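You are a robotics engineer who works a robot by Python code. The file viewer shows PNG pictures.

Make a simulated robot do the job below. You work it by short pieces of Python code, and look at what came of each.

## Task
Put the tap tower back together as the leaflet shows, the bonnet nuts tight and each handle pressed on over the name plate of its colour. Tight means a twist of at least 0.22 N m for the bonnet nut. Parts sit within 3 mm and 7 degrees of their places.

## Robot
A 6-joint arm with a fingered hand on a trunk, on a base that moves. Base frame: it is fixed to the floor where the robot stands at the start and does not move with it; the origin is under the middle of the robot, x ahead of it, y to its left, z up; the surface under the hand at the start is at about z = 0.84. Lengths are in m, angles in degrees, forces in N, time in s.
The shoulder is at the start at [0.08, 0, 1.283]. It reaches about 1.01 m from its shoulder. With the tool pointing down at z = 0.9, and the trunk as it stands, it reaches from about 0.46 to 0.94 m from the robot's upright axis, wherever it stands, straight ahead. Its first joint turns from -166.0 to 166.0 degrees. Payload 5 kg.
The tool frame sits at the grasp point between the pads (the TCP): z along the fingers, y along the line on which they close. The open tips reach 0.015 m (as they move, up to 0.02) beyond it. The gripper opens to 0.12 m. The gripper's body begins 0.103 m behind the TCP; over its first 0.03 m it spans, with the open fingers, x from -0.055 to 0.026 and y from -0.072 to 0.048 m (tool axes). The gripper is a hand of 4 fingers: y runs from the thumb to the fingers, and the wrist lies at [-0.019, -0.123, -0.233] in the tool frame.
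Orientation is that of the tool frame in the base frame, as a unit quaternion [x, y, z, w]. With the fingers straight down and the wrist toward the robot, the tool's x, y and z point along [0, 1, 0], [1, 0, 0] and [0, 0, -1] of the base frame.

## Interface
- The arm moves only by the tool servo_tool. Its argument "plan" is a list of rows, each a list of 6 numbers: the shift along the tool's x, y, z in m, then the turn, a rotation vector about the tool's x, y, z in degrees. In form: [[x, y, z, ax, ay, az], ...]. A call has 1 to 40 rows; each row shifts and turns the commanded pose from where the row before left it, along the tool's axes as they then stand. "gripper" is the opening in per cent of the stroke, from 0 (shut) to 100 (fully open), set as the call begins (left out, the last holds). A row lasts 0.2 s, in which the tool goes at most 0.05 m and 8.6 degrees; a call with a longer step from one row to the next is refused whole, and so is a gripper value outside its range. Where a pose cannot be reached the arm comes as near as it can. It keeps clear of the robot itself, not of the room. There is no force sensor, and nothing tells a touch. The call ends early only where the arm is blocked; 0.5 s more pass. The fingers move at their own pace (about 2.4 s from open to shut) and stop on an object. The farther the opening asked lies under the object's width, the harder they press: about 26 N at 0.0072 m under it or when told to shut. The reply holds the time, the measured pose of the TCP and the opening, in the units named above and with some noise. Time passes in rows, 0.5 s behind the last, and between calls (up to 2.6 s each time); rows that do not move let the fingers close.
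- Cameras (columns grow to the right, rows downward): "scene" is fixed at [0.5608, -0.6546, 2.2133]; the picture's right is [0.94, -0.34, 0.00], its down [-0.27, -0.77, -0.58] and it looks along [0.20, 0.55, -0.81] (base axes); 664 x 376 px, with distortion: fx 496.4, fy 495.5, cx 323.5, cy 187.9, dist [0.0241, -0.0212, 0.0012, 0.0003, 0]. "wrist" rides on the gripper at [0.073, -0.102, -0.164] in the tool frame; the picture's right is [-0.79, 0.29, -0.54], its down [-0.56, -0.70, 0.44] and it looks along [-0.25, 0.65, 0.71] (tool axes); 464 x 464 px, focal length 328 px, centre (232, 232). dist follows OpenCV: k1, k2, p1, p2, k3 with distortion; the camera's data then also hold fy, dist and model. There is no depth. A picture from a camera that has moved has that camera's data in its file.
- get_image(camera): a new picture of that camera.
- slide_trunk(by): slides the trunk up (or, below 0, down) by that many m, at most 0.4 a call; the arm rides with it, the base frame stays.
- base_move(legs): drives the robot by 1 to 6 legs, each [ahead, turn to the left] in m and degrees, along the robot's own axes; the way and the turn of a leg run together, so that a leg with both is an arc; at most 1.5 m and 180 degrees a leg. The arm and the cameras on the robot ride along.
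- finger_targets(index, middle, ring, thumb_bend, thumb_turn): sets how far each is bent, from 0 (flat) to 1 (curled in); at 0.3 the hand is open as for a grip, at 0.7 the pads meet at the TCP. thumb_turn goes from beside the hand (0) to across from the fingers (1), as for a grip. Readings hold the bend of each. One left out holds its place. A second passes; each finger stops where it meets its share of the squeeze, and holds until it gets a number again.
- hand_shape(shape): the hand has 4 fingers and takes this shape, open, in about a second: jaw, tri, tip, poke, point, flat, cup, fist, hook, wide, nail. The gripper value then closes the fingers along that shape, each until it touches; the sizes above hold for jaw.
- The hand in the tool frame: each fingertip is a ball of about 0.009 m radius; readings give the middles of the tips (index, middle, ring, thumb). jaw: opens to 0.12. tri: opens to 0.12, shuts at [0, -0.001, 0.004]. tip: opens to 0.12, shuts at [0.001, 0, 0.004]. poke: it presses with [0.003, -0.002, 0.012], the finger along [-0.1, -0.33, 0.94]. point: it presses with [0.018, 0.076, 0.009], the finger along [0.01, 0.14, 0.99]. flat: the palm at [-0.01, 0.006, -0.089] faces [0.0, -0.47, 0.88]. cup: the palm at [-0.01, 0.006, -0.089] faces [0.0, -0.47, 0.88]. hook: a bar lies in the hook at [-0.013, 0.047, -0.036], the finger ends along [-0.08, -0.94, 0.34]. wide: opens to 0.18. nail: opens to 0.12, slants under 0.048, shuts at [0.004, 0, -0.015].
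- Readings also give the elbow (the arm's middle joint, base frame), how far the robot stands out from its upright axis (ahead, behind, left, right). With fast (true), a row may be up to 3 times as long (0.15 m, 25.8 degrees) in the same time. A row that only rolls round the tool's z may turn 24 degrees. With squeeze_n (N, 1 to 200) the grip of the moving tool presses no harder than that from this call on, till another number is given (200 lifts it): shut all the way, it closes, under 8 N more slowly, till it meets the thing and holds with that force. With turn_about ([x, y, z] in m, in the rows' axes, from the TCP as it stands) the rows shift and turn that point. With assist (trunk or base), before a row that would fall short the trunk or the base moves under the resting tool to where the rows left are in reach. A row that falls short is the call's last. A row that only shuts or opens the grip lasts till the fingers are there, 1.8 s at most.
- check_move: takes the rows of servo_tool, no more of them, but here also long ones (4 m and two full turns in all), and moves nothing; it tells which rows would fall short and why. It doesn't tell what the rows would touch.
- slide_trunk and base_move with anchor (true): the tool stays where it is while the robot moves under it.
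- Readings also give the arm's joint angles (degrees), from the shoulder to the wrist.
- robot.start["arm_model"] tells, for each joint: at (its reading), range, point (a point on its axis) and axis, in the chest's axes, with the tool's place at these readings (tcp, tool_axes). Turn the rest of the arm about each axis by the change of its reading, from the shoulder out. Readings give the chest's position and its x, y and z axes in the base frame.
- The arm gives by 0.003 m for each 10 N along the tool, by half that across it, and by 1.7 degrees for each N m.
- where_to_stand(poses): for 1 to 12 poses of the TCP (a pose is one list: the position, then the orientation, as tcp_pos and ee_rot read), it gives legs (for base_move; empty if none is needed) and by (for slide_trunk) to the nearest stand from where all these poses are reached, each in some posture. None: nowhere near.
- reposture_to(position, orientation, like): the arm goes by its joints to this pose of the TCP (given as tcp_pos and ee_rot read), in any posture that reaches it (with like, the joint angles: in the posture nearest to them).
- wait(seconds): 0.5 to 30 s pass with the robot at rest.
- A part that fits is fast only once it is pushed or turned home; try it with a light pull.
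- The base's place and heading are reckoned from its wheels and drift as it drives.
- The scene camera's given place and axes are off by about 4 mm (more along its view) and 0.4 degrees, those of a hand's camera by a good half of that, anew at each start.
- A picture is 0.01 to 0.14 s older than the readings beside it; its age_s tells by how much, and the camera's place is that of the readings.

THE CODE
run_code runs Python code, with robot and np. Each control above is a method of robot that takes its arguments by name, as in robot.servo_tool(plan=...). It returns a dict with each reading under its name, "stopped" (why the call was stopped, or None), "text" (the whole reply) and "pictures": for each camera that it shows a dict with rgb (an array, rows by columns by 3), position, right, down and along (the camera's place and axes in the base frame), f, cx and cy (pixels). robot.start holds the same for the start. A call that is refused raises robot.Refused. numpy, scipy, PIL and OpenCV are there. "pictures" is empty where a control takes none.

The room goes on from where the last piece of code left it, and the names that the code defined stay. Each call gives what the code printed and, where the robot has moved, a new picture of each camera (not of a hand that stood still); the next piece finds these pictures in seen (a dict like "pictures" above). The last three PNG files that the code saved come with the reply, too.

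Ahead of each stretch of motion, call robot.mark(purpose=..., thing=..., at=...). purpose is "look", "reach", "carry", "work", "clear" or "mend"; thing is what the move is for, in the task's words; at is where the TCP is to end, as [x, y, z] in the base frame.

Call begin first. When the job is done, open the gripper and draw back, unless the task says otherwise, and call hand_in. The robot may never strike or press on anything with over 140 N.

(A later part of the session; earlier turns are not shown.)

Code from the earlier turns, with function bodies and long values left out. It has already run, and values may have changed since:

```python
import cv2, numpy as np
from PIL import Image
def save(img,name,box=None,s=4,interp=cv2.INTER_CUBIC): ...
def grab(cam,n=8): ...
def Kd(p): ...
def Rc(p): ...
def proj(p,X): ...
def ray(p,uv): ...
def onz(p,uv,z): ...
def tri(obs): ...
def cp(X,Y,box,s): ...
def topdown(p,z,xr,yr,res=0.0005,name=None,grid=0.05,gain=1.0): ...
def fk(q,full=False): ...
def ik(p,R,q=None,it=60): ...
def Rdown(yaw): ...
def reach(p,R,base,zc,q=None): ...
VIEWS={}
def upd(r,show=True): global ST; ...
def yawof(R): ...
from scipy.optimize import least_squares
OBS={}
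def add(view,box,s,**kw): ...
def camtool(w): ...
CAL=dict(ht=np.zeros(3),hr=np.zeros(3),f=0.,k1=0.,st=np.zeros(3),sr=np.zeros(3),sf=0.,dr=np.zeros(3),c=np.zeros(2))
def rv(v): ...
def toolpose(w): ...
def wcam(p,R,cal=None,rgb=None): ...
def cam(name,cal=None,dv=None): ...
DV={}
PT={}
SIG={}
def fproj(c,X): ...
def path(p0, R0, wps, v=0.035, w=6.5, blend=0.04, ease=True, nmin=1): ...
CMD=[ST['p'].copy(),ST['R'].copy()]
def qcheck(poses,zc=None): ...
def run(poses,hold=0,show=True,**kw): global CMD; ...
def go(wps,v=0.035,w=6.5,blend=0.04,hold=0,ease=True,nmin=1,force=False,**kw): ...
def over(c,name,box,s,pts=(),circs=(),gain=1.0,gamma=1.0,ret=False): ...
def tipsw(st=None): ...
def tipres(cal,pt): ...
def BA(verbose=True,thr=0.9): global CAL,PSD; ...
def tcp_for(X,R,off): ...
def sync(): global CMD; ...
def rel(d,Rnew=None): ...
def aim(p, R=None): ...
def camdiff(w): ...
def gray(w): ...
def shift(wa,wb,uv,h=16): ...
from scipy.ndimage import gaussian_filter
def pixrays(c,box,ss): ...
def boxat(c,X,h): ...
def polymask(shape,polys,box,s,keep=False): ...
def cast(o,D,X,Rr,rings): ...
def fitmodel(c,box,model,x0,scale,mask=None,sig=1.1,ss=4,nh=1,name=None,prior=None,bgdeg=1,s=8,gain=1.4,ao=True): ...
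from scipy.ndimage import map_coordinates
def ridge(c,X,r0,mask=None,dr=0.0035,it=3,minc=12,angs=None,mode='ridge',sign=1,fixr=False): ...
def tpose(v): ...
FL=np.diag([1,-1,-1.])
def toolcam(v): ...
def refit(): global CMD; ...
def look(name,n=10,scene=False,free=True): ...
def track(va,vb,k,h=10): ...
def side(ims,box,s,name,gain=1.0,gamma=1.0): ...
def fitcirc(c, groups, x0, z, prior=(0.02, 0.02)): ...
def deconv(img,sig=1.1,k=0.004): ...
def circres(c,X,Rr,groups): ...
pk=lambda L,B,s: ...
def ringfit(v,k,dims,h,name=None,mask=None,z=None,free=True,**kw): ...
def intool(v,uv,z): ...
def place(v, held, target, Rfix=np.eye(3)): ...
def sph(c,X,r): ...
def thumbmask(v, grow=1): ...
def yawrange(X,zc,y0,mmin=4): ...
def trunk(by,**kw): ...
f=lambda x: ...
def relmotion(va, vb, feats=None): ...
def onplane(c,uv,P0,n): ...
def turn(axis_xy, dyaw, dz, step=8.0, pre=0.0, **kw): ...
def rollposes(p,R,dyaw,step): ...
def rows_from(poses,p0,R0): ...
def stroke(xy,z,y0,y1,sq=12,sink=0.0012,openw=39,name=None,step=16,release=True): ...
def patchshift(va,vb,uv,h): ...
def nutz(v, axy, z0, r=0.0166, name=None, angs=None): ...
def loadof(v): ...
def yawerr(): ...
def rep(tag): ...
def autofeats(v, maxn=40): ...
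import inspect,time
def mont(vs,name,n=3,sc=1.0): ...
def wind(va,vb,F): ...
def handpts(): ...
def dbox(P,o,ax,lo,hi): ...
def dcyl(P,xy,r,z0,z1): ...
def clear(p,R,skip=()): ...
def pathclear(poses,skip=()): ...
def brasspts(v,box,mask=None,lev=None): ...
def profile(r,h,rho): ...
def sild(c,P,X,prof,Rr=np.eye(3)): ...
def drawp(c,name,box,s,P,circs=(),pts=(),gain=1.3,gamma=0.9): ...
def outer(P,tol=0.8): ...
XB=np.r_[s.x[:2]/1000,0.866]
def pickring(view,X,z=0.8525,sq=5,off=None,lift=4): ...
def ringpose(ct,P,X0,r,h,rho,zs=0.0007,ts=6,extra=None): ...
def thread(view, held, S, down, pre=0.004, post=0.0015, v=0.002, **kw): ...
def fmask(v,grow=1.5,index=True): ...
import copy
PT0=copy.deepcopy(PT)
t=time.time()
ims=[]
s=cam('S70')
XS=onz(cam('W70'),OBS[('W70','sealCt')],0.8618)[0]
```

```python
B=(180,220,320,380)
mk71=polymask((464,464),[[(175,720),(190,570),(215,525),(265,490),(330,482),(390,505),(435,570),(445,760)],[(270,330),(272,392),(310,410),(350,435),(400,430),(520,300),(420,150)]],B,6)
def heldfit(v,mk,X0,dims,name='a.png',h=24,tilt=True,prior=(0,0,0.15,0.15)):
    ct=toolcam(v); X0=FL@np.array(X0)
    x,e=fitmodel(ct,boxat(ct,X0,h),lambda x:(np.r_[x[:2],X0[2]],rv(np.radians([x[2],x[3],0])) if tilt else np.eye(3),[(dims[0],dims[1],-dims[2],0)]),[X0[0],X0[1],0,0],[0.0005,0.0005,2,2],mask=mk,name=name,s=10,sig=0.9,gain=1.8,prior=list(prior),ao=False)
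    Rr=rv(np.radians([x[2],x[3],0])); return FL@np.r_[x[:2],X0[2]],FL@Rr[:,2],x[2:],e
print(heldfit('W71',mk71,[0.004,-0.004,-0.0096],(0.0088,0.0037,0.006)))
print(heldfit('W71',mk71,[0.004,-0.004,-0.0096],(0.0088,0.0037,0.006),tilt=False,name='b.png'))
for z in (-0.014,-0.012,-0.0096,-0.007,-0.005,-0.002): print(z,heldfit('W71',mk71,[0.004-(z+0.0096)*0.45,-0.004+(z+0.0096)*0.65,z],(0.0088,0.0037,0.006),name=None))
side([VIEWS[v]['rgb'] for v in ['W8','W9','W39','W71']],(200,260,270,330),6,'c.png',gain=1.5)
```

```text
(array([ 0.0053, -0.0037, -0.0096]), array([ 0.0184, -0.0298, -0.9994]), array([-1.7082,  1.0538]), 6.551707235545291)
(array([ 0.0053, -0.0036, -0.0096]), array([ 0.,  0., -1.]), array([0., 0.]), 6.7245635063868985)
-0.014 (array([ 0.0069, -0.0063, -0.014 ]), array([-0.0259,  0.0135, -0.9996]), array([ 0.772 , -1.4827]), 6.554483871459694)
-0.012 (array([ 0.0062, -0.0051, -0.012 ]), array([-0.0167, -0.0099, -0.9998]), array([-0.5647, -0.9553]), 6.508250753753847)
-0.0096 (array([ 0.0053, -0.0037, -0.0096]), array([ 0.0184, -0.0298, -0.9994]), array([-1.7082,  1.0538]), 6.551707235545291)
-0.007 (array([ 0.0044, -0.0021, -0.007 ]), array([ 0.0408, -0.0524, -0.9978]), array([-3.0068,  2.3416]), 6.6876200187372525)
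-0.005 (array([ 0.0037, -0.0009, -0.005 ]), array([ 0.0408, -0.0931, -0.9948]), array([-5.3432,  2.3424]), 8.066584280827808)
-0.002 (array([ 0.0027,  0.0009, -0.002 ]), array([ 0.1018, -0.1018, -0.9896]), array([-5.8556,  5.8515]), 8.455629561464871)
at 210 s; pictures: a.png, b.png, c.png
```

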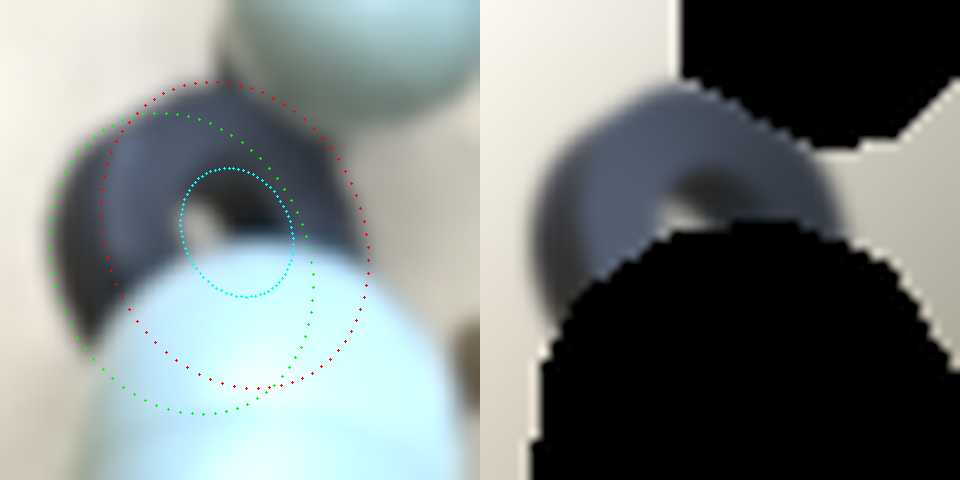

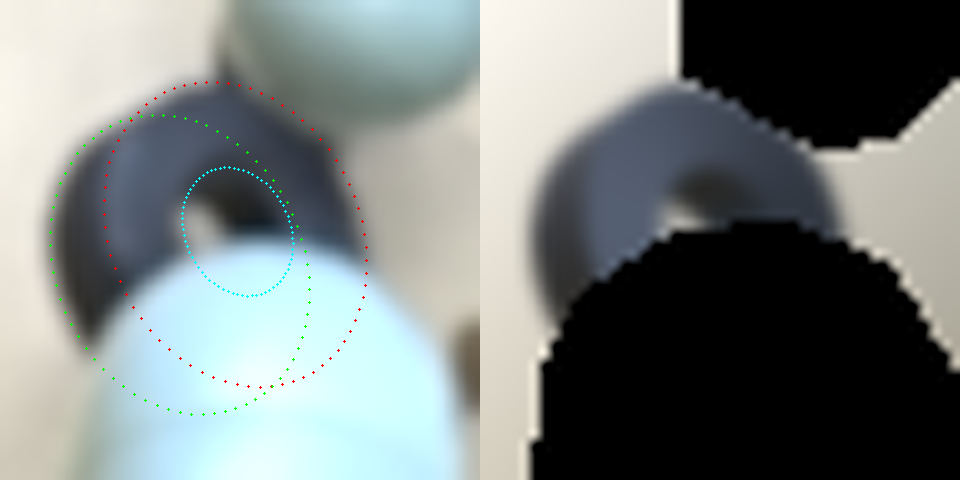

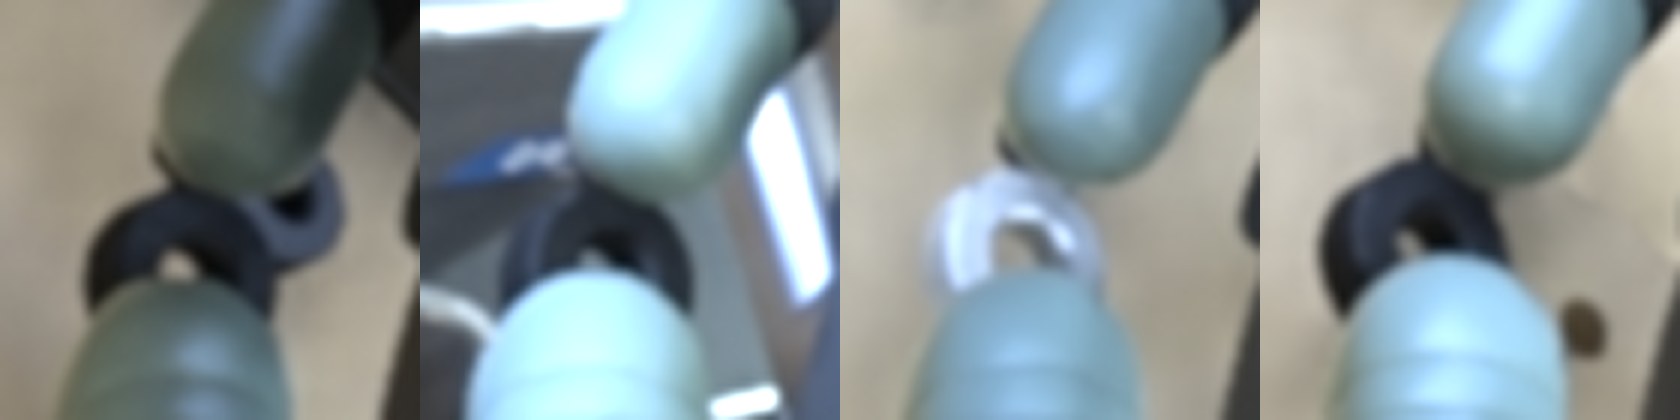

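```python
HS=np.array([0.005,-0.0033,-0.009]); HSb=HS+[0,0,0.006]
RZ=1.0742; T2=np.r_[PT['tap2'][:2],RZ]; T3=np.r_[PT['tap3'][:2],RZ]
R=Rdown(-20); ph=tcp_for(T2+[0,0,0.066],R,HSb)
wps=[(CMD[0]+[0,0,0.07],CMD[1]),(np.array([0.835,0.17,1.15]),Rdown(5)),(ph+[0.008,0.03,0.015],R),(ph,R)]
ps=path(*CMD,wps,0.04,6.5,0.08); print(pathclear(ps),[float(clear(*a)[1]) for a in ps]); assert pathclear(ps)[1]>0.025
robot.mark(purpose='carry',thing='black seal',at=[float(ph[0]),float(ph[1]),1.07])
go(wps,v=0.04,blend=0.08)
look('72',n=16)
def rimfit(v,X0,name='a.png',mask=None,h=30):
    c=cam(v); mask=fmask(v) if mask is None else mask
    Xo,ro,no,eo,po=ridge(c,X0,0.0129,mask=mask,dr=0.0022,mode='edge',sign=-1,minc=8)
    Xr,rr,nr,er,pr=ridge(c,Xo,0.0112,mask=mask,dr=0.003,minc=8)
    Xi,ri,ni,ei,pi=ridge(c,Xo,0.0094,mask=mask,dr=0.0022,mode='edge',sign=1,minc=8)
    for a in ((Xo,ro,no,eo),(Xr,rr,nr,er),(Xi,ri,ni,ei)): print('  ',(1000*(a[0]-X0)).round(2),round(a[1]*1000,2),a[2],round(a[3],2))
    drawp(c,name,boxat(c,X0,h),14,fproj(c,np.vstack([po,pi])),circs=[(X0,0.0129),(X0,0.0094)],gain=1.0)
    return Xo,Xr,Xi
rf=rimfit('W72',T2)
print(heldfit('W72',mk71,HS,(0.0088,0.0037,0.006),name='b.png'))
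```

```text
('stem1', np.float64(0.036)) [0.042, 0.042, 0.056, 0.067, 0.082, 0.107, 0.106, 0.104, 0.098, 0.09, 0.081, 0.064, 0.041, 0.036, 0.052, 0.052, 0.046]
t 213.9 stop None tcp [ 0.773  -0.1134  1.1368] yaw -20.0 z [-0.0011  0.0016 -1.    ] w 0.0091 q [69.1, 23.4, 0.0, 103.5, 6.1, -90.3, -8.1] zc 1.5544
  rows 17 meas-cmd mm [-1.6 -1.1 -0.4] deg [ 0.09  0.07 -0.04] tips [0.0042, 0.0114, -0.0138] [0.003, -0.0182, -0.0165]
  look 72 fused-cmd [-0.8 -0.7 -0.4] cam-tcp [-0.2 -0.8 -1. ]
   [0.96 0.23 0.  ] 12.97 60 0.27
   [0.94 0.55 0.  ] 11.58 58 0.24
   [0.65 0.74 0.  ] 9.59 60 0.42
(array([ 0.0053, -0.004 , -0.009 ]), array([-0.2117,  0.0065, -0.9773]), array([  0.3739, -12.2194]), 21.914839185738376)
at 214 s; pictures: scene, wrist, a.png, b.png
```

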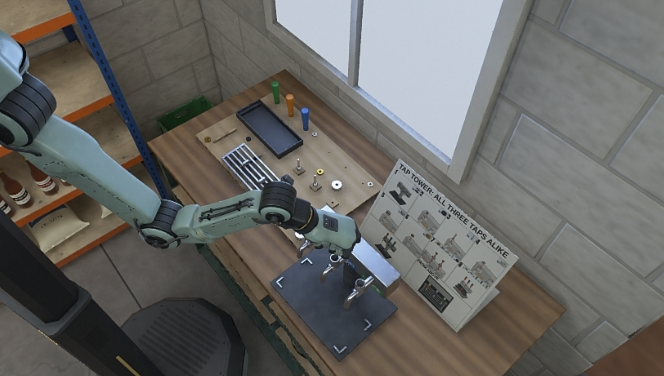

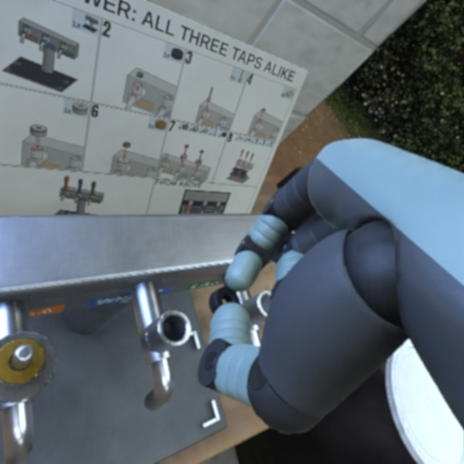

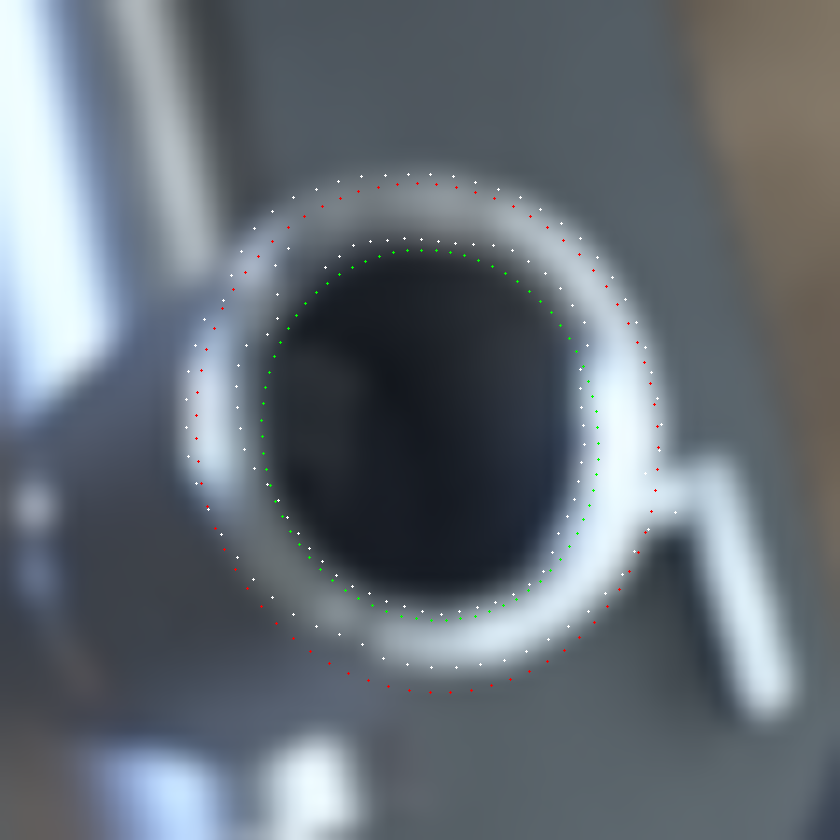

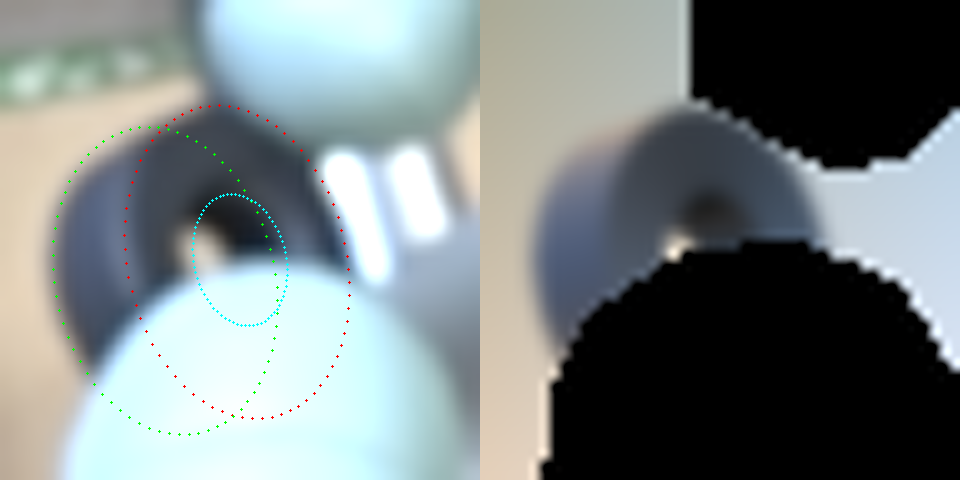

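```python
side([VIEWS[v]['rgb'] for v in ['W71','W72']],(200,270,260,330),10,'b.png',gain=1.6)
OBS[('W72','tap2')]=fproj(cam('W72'),rf[0])[0]; SIG[('W72','tap2')]=0.4
TG=0.75*rf[0]+0.25*rf[1]
p,R=place('W72',HSb,TG+[0,0,0.003])
go([(p+[0,0,0.012],R),(p,R)],v=0.02,blend=0.006,nmin=5)
look('73',n=16)
c=cam('W73'); p,R=tpose('W73')
over(c,'a.png',(180,255,270,345),11,circs=[(TG,0.0129),(TG,0.0094),(p+R@HSb,0.0088),(p+R@HS,0.0088)],gain=1.3)
print((1000*(p+R@HSb-TG)).round(2))
```

```text
t 215.4 stop None tcp [ 0.7753 -0.1116  1.0742] yaw -20.1 z [-0.0016 -0.0011 -1.    ] w 0.0091 q [68.7, 19.8, 0.0, 97.8, 5.8, -81.0, -8.7] zc 1.5544
  rows 6 meas-cmd mm [-1.1 -0.3 -0.4] deg [-0.07  0.1  -0.11] tips [0.0042, 0.0114, -0.0138] [0.003, -0.0182, -0.0165]
  look 73 fused-cmd [-0.5  0.2 -0. ] cam-tcp [0.2 1.6 0.6]
[0.31 1.01 3.34]
at 215 s; pictures: scene, wrist, b.png, a.png
```

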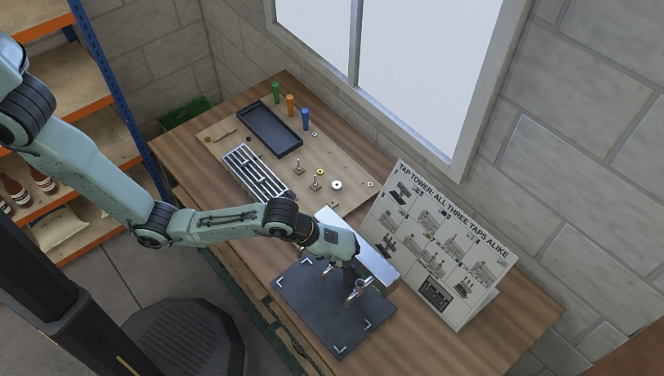

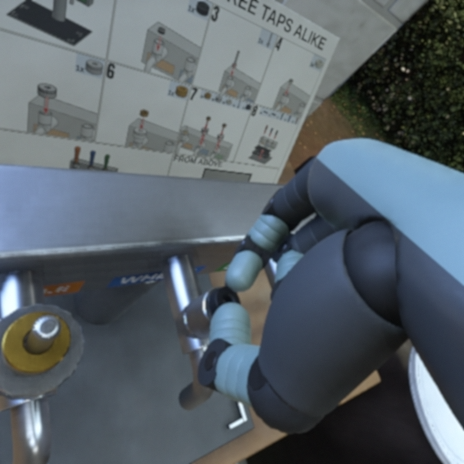

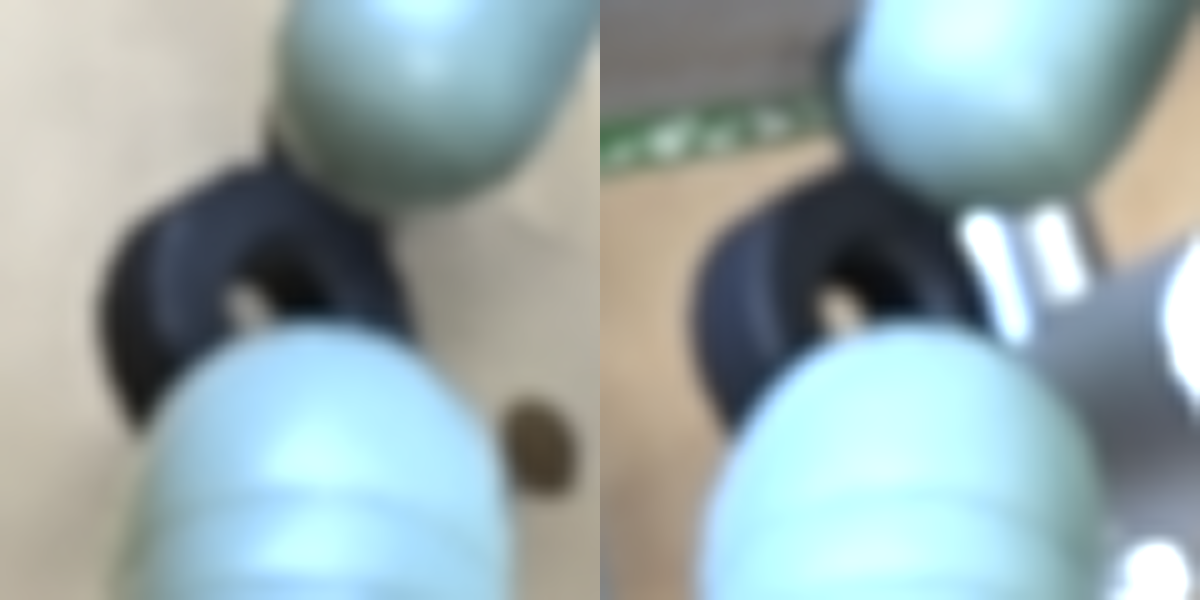

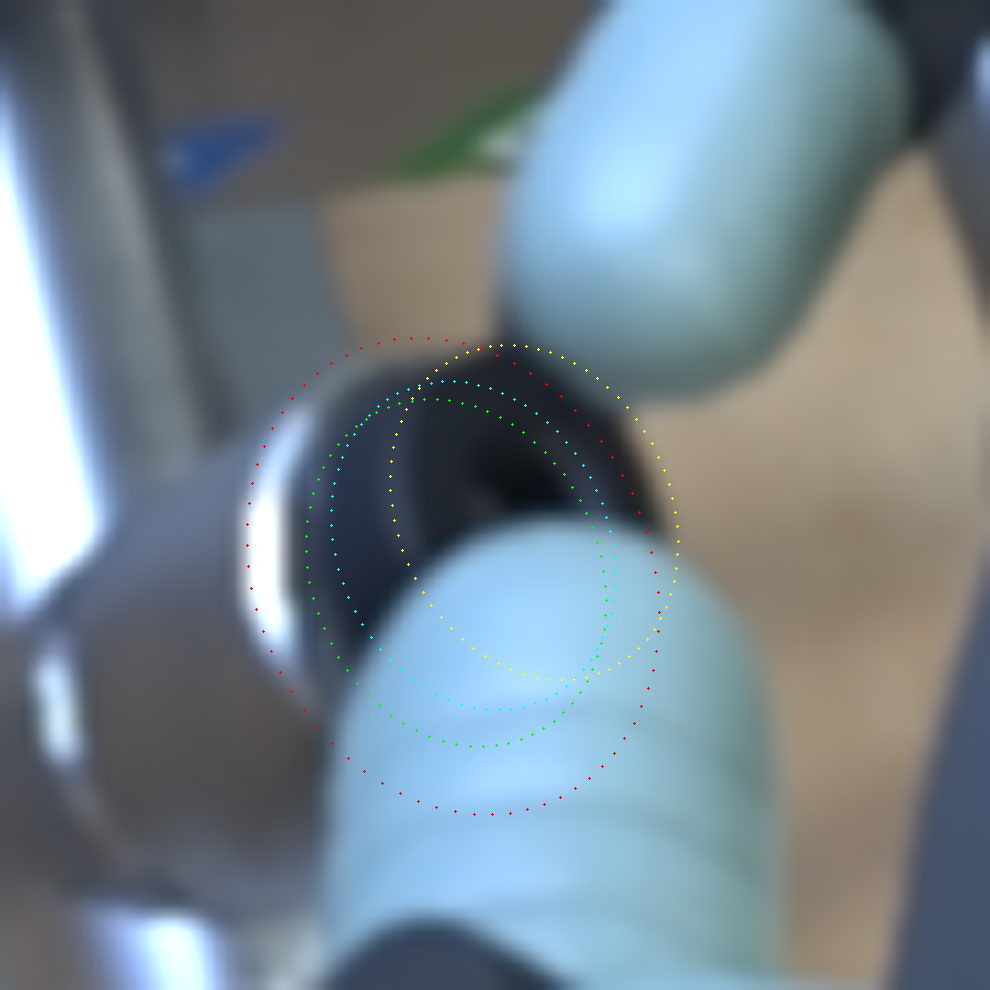

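```python
def edgepts(v,cen,angs,r0,r1,sign=1,frac=0.5):
    g=VIEWS[v]['rgb'].astype(np.float32).mean(2); out=[]
    for a in angs:
        d=np.array([np.cos(np.radians(a)),-np.sin(np.radians(a))]); rs=np.linspace(r0,r1,int((r1-r0)*8)+1); uv=np.array(cen)+rs[:,None]*d
        pr=map_coordinates(g,[uv[:,1],uv[:,0]],order=3); gr=np.gradient(gaussian_filter(pr,3))*sign; k=gr.argmax()
        if 2<k<len(rs)-3: out.append(uv[k])
    return np.array(out)
cen=(225.5,301.5); ct=toolcam('W71'); PRS=profile(0.0088,0.006,0.0006)
def lensd(ct,P,X,Rr,ri,h):
    return np.maximum(sild(ct,P,X,[(ri,-0.0003)],Rr),sild(ct,P,X,[(ri,-h+0.0003)],Rr))
def lensc(v,cen):
    g=VIEWS[v]['rgb'].astype(np.float32)[...,0]; x,y=int(cen[0]),int(cen[1]); return cv2.resize(g[y-6:y+6,x-8:x+6],None,fx=10,fy=10,interpolation=cv2.INTER_CUBIC)
res={}
for nm,P in dict(W71=np.vstack([edgepts('W71',cen,range(105,215,5),10,20),edgepts('W71',cen,range(2,35,4),10,20)]),W72=np.vstack([edgepts('W72',cen,range(105,215,5),10,20),edgepts('W73',cen,range(2,35,4),9,19)])).items():
    X,Rr,x,sd=ringpose(ct,P,FL@HS,0.0088,0.006,0.0006,zs=0.0001,ts=15); print(nm,(FL@X).round(4),x.round(2),sd.round(2),'bottom',(FL@(X-Rr[:,2]*0.006)).round(4))
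    res[nm]=(X,Rr)
    drawp(toolcam(nm),'a.png' if nm=='W71' else 'b.png',(200,272,256,328),14,P,circs=[(X,0.0088,Rr),(X,0.0037,Rr),(X-Rr[:,2]*0.006,0.0037,Rr),(X-Rr[:,2]*0.006,0.0088,Rr)],gain=2,gamma=0.8)
side([VIEWS[v]['rgb'] for v in ['W71','W72','W73']],(195,255,265,335),7,'c.png',gain=1.8,gamma=0.7)
```

```text
W71 [ 0.0052 -0.0036 -0.009 ] [ 0.21  0.35  0.   -3.89  1.22  0.03] [0.26 0.2  0.1  3.09 2.64 0.14] bottom [ 0.0051 -0.0032 -0.003 ]
W72 [ 0.0056 -0.0041 -0.009 ] [ 0.58  0.8   0.   -1.54 -0.31  0.04] [0.21 0.14 0.1  2.72 2.38 0.14] bottom [ 0.0056 -0.0039 -0.003 ]
at 215 s; pictures: a.png, b.png, c.png
```

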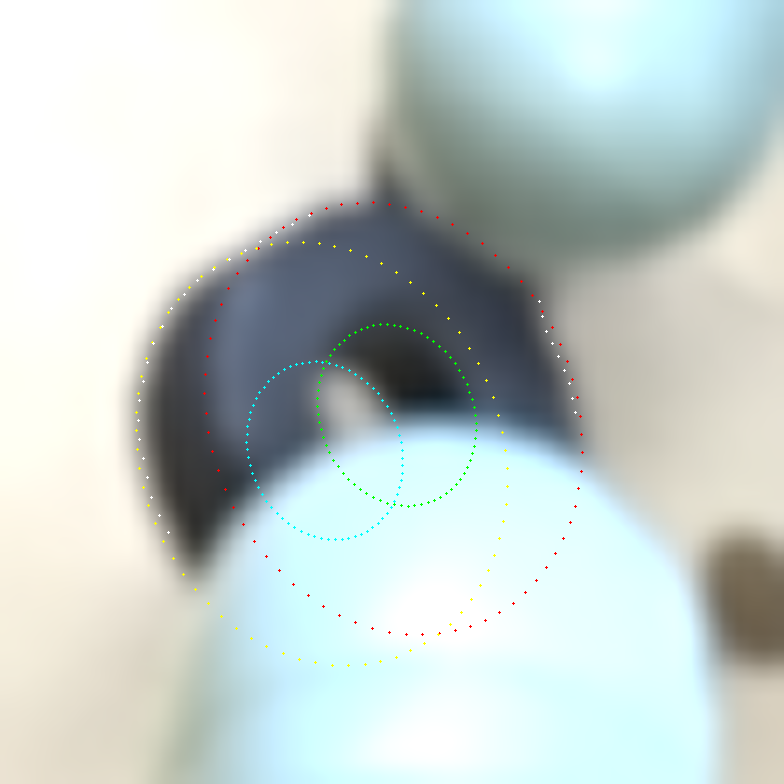

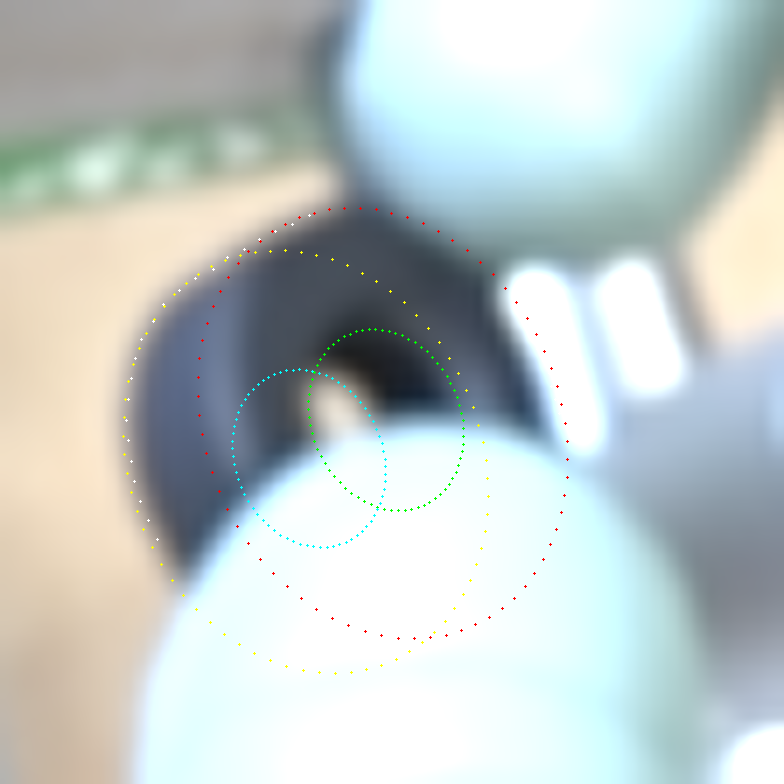

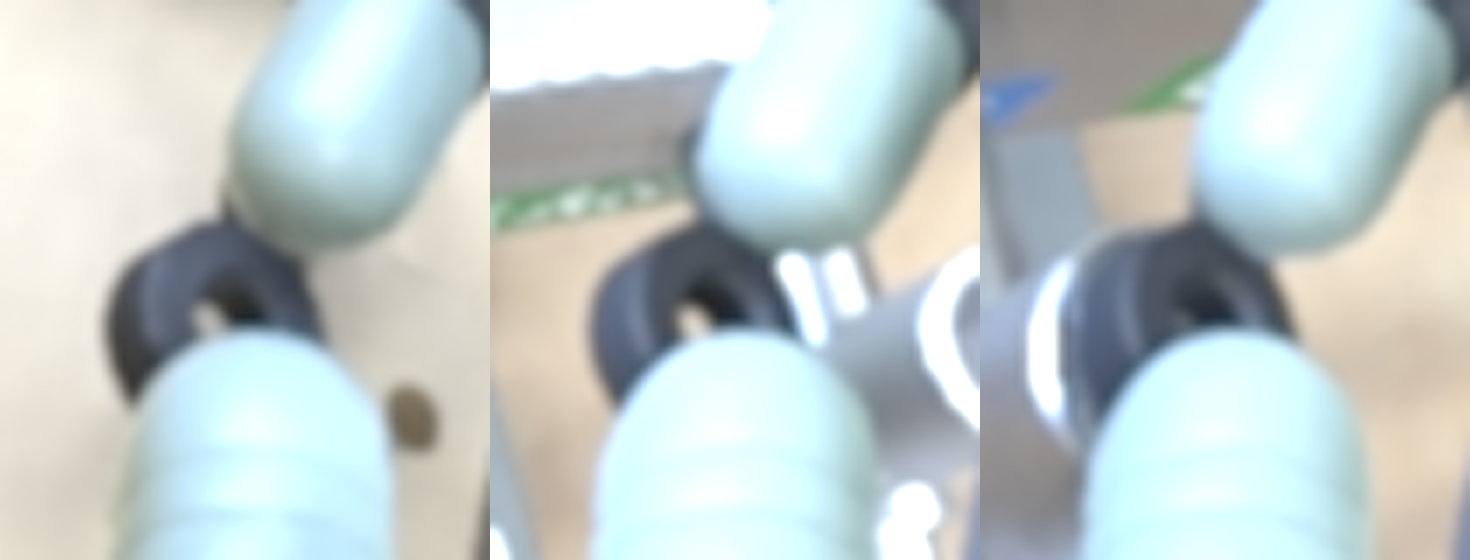

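```python
def brassfit(v,X0,name=None,lev=0.33,mask=None,h=None):
    c=cam(v); h=h or int(c['f']*0.019/np.linalg.norm(X0-c['position'])*1.5); bx=boxat(c,X0,h)
    P=outer(brasspts(v,bx,mask,lev)); P=P[(P[:,0]>1.5)&(P[:,1]<461)]
    s=least_squares(lambda x:sild(c,P,np.r_[x[:2]/1000,X0[2]],profile(x[2]/1000,0.009,0.001)),[X0[0]*1000,X0[1]*1000,10.9],loss='cauchy',f_scale=0.3)
    X=np.r_[s.x[:2]/1000,X0[2]]
    if name: drawp(c,name,bx,8,P,circs=[(X,s.x[2]/1000),(X-[0,0,0.009],s.x[2]/1000)],gain=1.0)
    return X,s.x[2],np.sqrt(np.mean(s.fun**2))
B1=np.r_[PT['tap1'][:2],1.0895]
a=brassfit('W72',B1,'a.png'); b=brassfit('W73',B1,'b.png'); print(a,b,(b[0]-a[0])*1000)
for v in ('W72','W73'):
    c=cam(v); out=[]
    for th in range(70,150,8):
        d=np.array([np.cos(np.radians(th)),np.sin(np.radians(th)),0]); rs=np.linspace(0.009,0.016,71); uv=fproj(c,TG+rs[:,None]*d)
        pr=map_coordinates(c['rgb'].mean(2),[uv[:,1],uv[:,0]],order=3); w=np.clip(pr-(pr.max()+pr.min())/2,0,None); out.append((th,round(1000*w@rs/w.sum(),2),int(pr.max())))
    print(v,out)
```

```text
(array([ 0.7404, -0.0175,  1.0895]), np.float64(10.474468313092725), np.float64(0.274834811681703)) (array([ 0.7403, -0.0172,  1.0895]), np.float64(10.628033412611542), np.float64(0.5182963724282628)) [-0.1275  0.2228  0.    ]
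W72 [(70, np.float64(13.62), 152), (78, np.float64(12.21), 152), (86, np.float64(12.1), 185), (94, np.float64(12.02), 215), (102, np.float64(11.99), 217), (110, np.float64(12.01), 209), (118, np.float64(11.76), 144), (126, np.float64(11.49), 104), (134, np.float64(11.41), 98), (142, np.float64(11.39), 100)]
W73 [(70, np.float64(11.9), 171), (78, np.float64(11.95), 183), (86, np.float64(11.96), 215), (94, np.float64(11.94), 224), (102, np.float64(12.08), 224), (110, np.float64(12.17), 216), (118, np.float64(12.2), 172), (126, np.float64(12.36), 98), (134, np.float64(12.28), 76), (142, np.float64(9.92), 115)]
at 215 s; pictures: a.png, b.png
```

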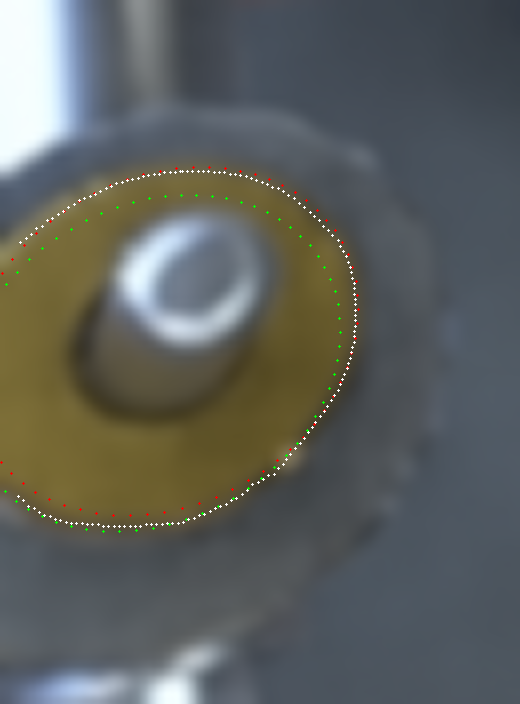

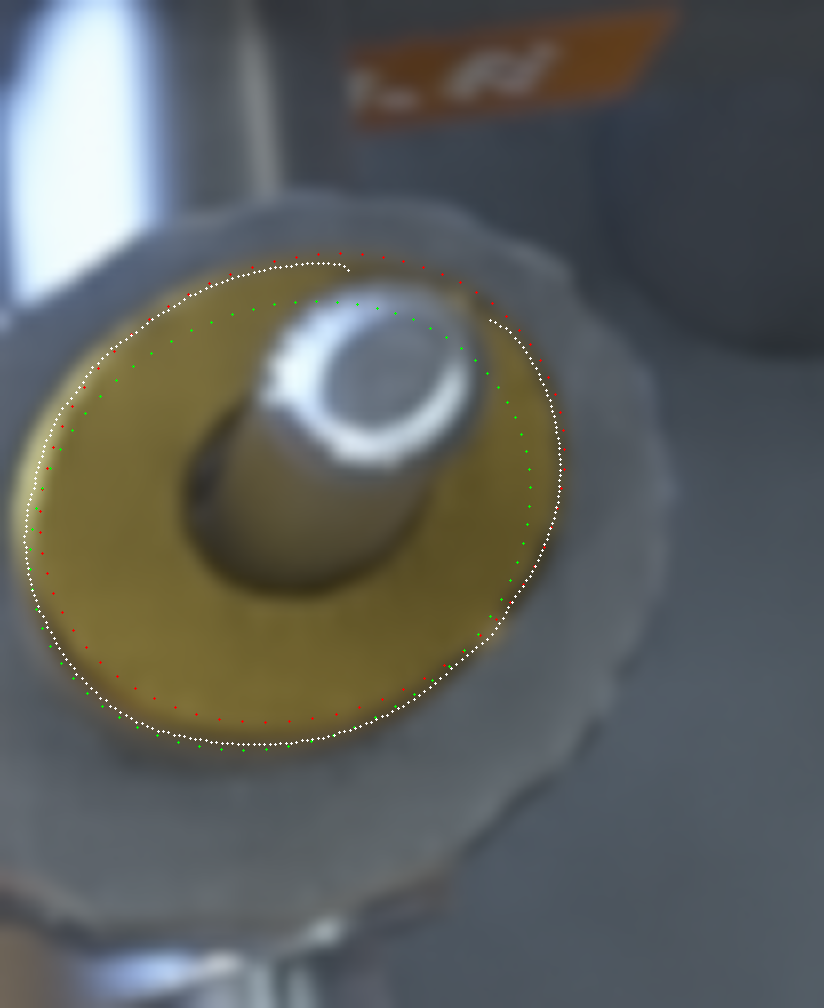

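```python
HSb=np.array([0.0054,-0.0036,-0.0025])
p,R=place('W73',HSb,TG); print((1000*(p-CMD[0])).round(2))
run([(p+[0,0,0.0018],R),(p+[0,0,0.0008],R),(p-[0,0,0.0004],R),(p-[0,0,0.0016],R),(p-[0,0,0.0028],R)])
look('74',n=16,free=False)
def rimoff(v,TG):
    c=cam(v); out=[]
    for th in range(86,120,8):
        d=np.array([np.cos(np.radians(th)),np.sin(np.radians(th)),0]); rs=np.linspace(0.009,0.016,71); uv=fproj(c,TG+rs[:,None]*d)
        pr=map_coordinates(c['rgb'].mean(2),[uv[:,1],uv[:,0]],order=3); w=np.clip(pr-(pr.max()+pr.min())/2,0,None); out.append(round(float(1000*w@rs/w.sum()),2))
    return out
print(rimoff('W74',TG),brassfit('W74',B1))
c=cam('W74'); p,R=tpose('W74')
over(c,'a.png',(180,255,270,345),11,circs=[(TG,0.0129),(TG,0.0094),(p+R@HSb,0.0088),(p+R@(HSb-[0,0,0.006]),0.0088)],gain=1.3)
side([VIEWS[v]['rgb'] for v in ['W73','W74']],(195,255,265,335),9,'c.png',gain=1.6,gamma=0.7)
print((1000*(p+R@HSb-TG)).round(2))
```

```text
[-0.17 -1.48 -2.83]
t 216.9 stop None tcp [ 0.7754 -0.1144  1.07  ] yaw -20.1 z [-0.0005 -0.0028 -1.    ] w 0.0094 q [68.9, 19.7, 0.0, 97.0, 6.0, -80.0, -9.0] zc 1.5547
  rows 5 meas-cmd mm [-0.8 -1.7  1. ] deg [-0.17  0.03 -0.11] tips [0.005, 0.0111, -0.0151] [0.0022, -0.0186, -0.0166]
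  look 74 fused-cmd [-1.  -0.6  1.2] cam-tcp [-0.3  2.1  0.4]
[11.94, 12.05, 12.18, 12.15, 12.35] (array([ 0.7399, -0.0172,  1.0895]), np.float64(10.574857372303674), np.float64(0.5281042431063392))
[-0.48 -0.84 -1.52]
at 217 s; pictures: scene, wrist, a.png, c.png
```

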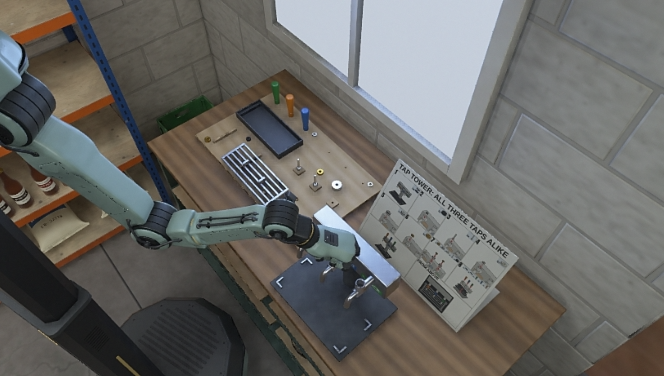

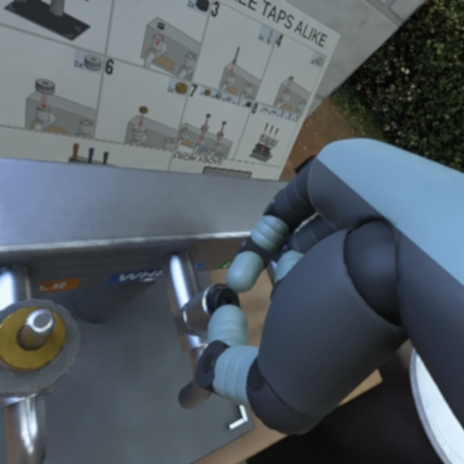

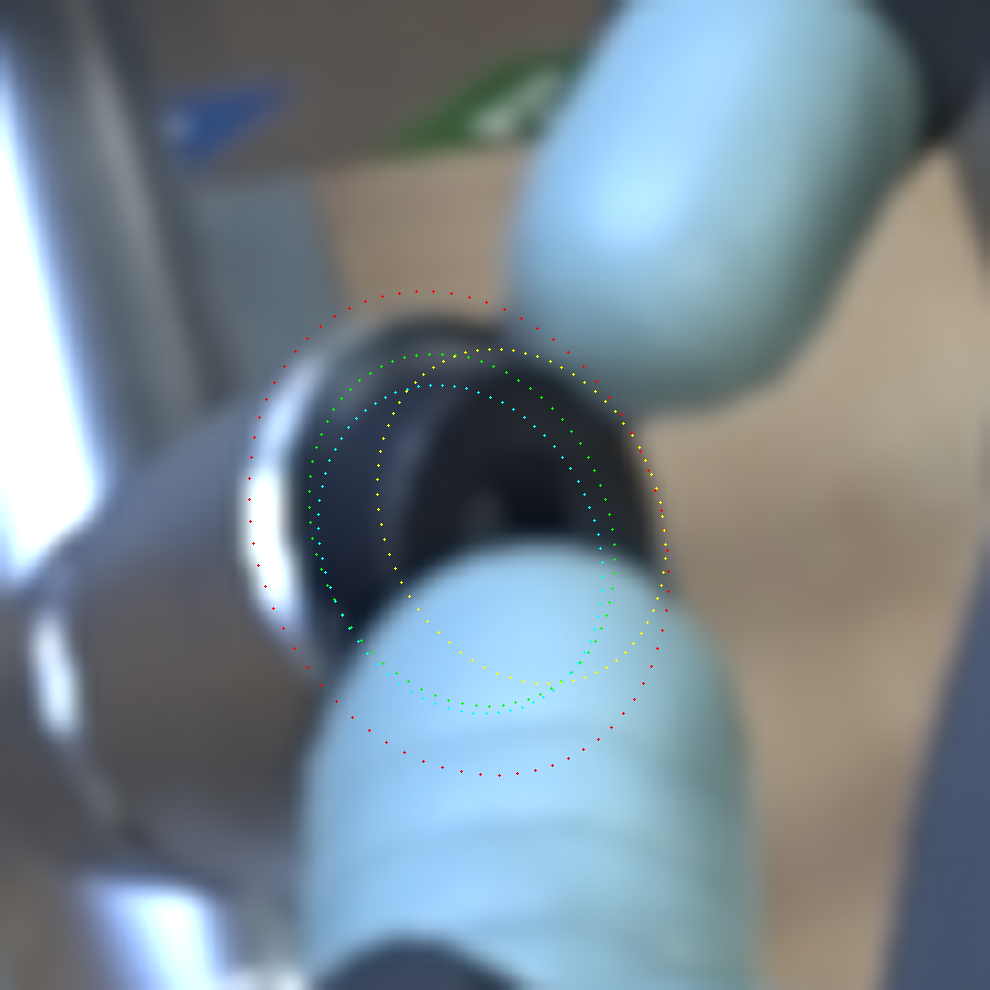

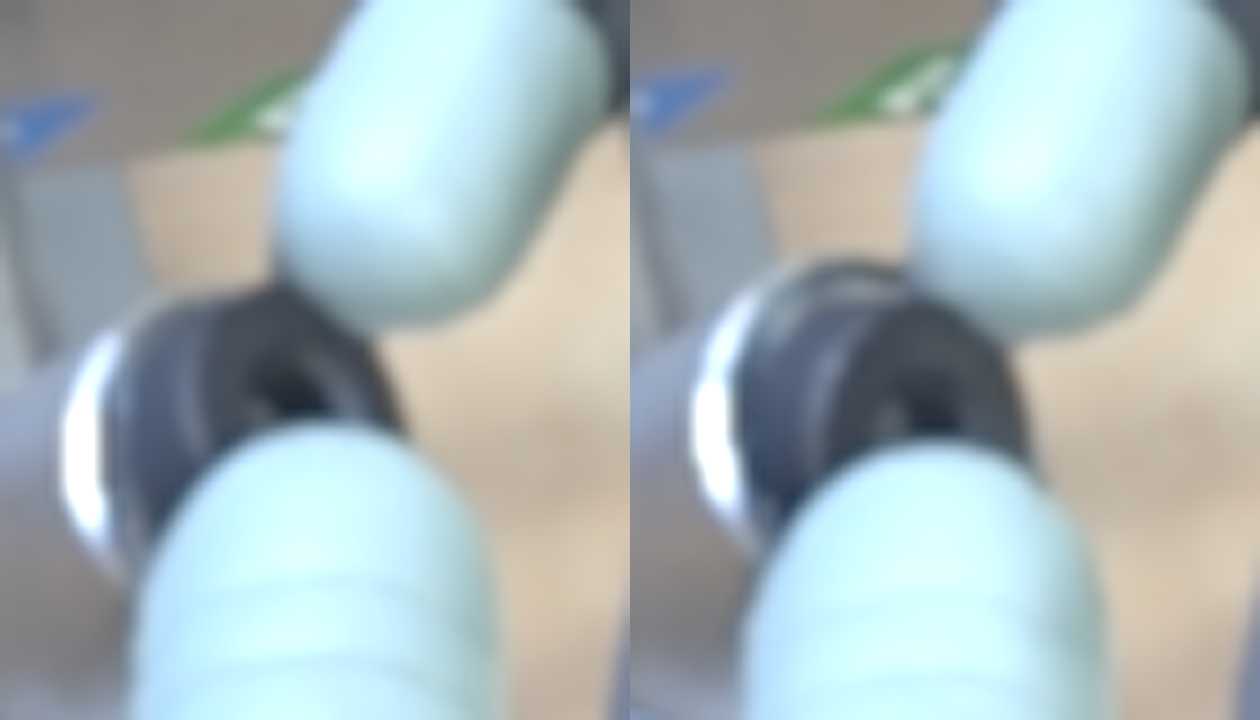

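```python
w=grab('wrist',30); VIEWS['W74']['rgb']=(w['rgb']*30+VIEWS['W74']['rgb']*16)/46
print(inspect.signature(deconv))
B=(200,272,252,324); ims=[]
X,Rr=res['W72']
for v in ('W72','W73','W74'):
    ct=dict(toolcam(v)); ct['rgb']=np.clip(deconv(VIEWS[v]['rgb']),0,255)
    ims.append(over(ct,None,B,10,circs=[(X,0.0088,Rr),(X,0.0037,Rr),(X-Rr[:,2]*0.006,0.0088,Rr)],gain=2.6,gamma=0.9,ret=True))
im2=[over(dict(rgb=np.clip(deconv(VIEWS[v]['rgb']),0,255)),None,B,10,gain=2.6,gamma=0.9,ret=True) for v in ('W72','W73','W74')]
Image.fromarray(np.vstack([np.hstack(ims),np.hstack(im2)])).save('a.png')
side([VIEWS[v]['rgb'] for v in ['W11','W12','W13','W14']],(195,255,265,335),6,'c.png',gain=1.6,gamma=0.7)
```

```text
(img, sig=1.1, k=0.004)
at 217 s; pictures: a.png, c.png
```

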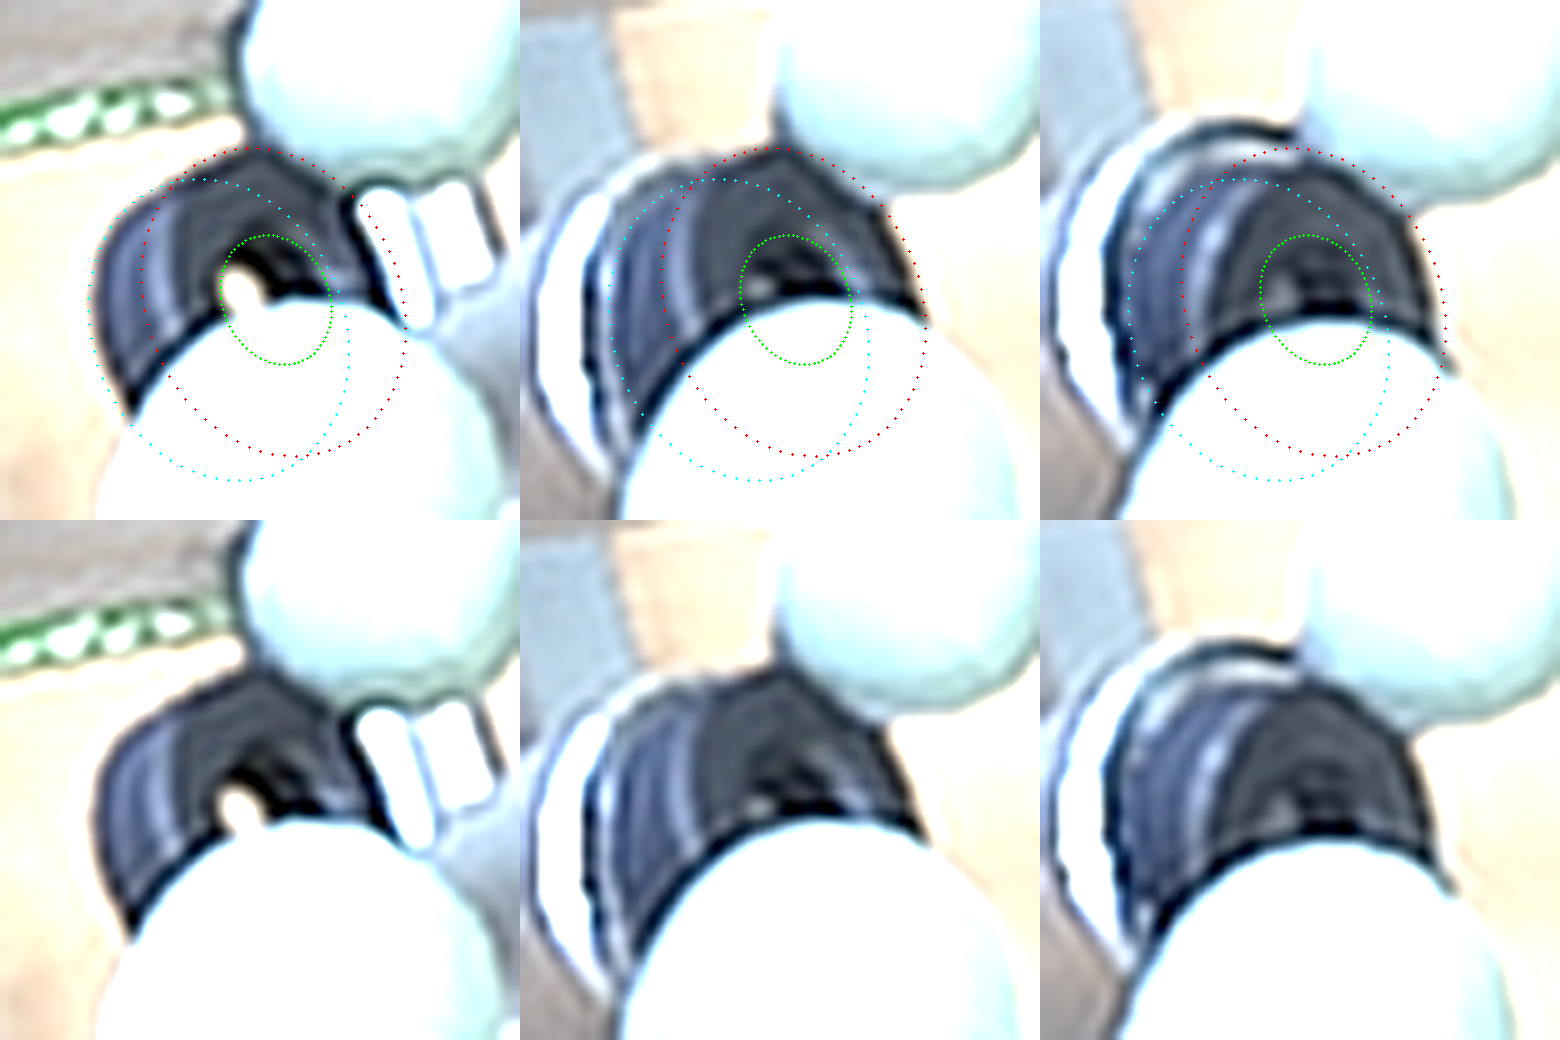

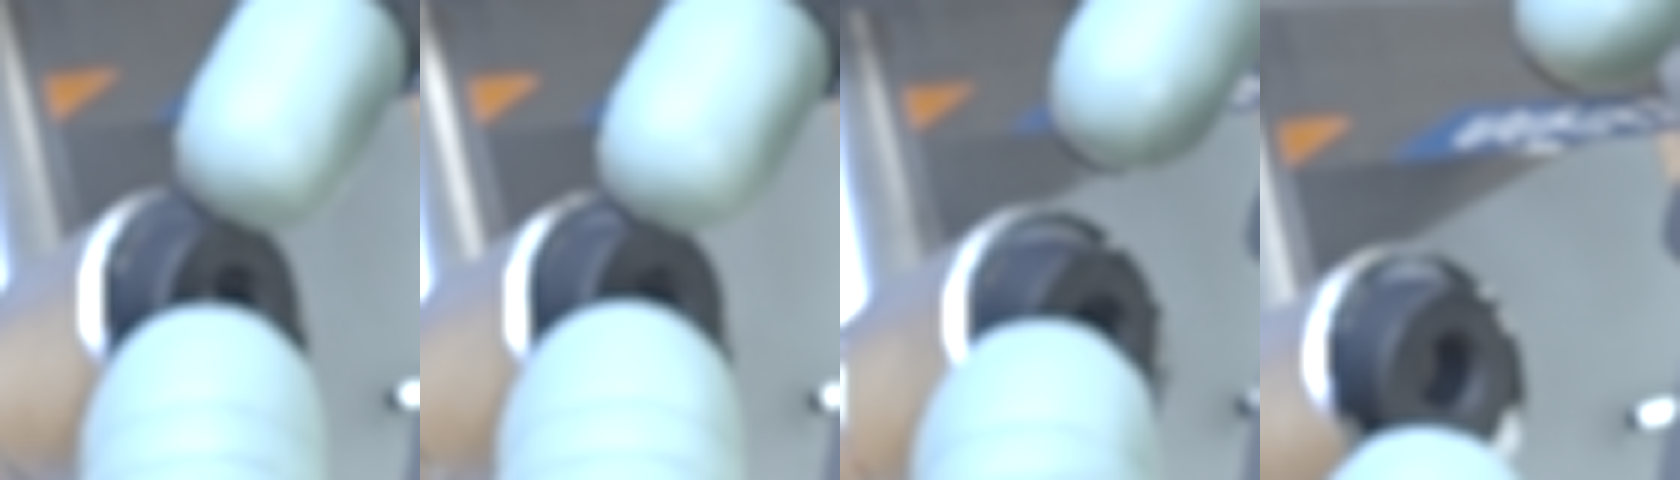

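```python
B=(200,272,252,324)
def topfit(v,Pl,Ps,off,X0=HS):
    ct=toolcam(v); Pl=np.array(pk([(a-off,b) for a,b in Pl],B,10)); Ps=np.array(pk([(a-off,b) for a,b in Ps],B,10))
    def f(x):
        X=FL@X0+x[:3]/1000; Rr=rv(np.radians([x[3],x[4],0]))
        return np.r_[sild(ct,Pl,X,[(0.0076,0)],Rr)/0.3,sild(ct,Ps,X,profile(0.0088,0.006,0.001),Rr)/0.3,x[2]/0.7,x[3]/8,x[4]/20]
    s=least_squares(f,np.zeros(5)); x=s.x; X=FL@X0+x[:3]/1000; Rr=rv(np.radians([x[3],x[4],0]))
    print(v,(FL@X).round(4),'tilt',x[3:].round(1),np.sqrt(np.diag(np.linalg.inv(s.jac.T@s.jac))).round(1),'up in tool',(FL@Rr[:,2]).round(2),s.fun.round(1))
    return X,Rr
f73=topfit('W73',[(712,185),(700,220),(697,270),(703,315)],[(885,210),(908,255),(925,310),(615,300),(620,240),(660,195),(750,155)],520)
f74=topfit('W74',[(1262,185),(1240,215),(1222,255),(1210,300),(1203,340)],[(1300,163),(1330,168),(1410,220),(1428,270),(1437,330),(1220,178),(1165,215)],1040)
ims=[]
for v,(X,Rr) in (('W73',f73),('W74',f74)):
    ct=dict(toolcam(v)); ct['rgb']=np.clip(deconv(VIEWS[v]['rgb']),0,255); p,R=tpose(v); Tt=FL@R.T@(TG-p); print('rim in tool',(FL@Tt).round(4))
    ims.append(over(ct,None,(195,268,255,328),12,circs=[(X,0.0088,Rr),(X,0.0037,Rr),(X-Rr[:,2]*0.006,0.0088,Rr),(Tt,0.0094),(Tt,0.0129)],gain=2.0,gamma=0.9,ret=True))
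Image.fromarray(np.hstack(ims)).save('a.png')
```

```text
W73 [ 0.0057 -0.0036 -0.0097] tilt [ 3.7 -1.1] [0.3 0.5 0.7 1.7 1.2] up in tool [-0.02  0.06 -1.  ] [ 1.2 -1.  -1.9 -0.6  1.2  0.4  1.3  2.3  3.3  0.1 -2.7  1.1  0.5 -0.1]
W74 [ 0.0051 -0.005  -0.0092] tilt [-9.4 -7.2] [0.3 0.5 0.7 1.6 1.1] up in tool [-0.13 -0.16 -0.98] [ 2.6 -0.4 -2.  -1.2  1.9 -1.  -1.1  1.4 -0.2  0.1 -0.5  1.5  0.3 -1.2 -0.4]
rim in tool [ 0.004  -0.0032  0.0003]
rim in tool [ 0.0063 -0.0034 -0.004 ]
at 217 s; pictures: a.png
```

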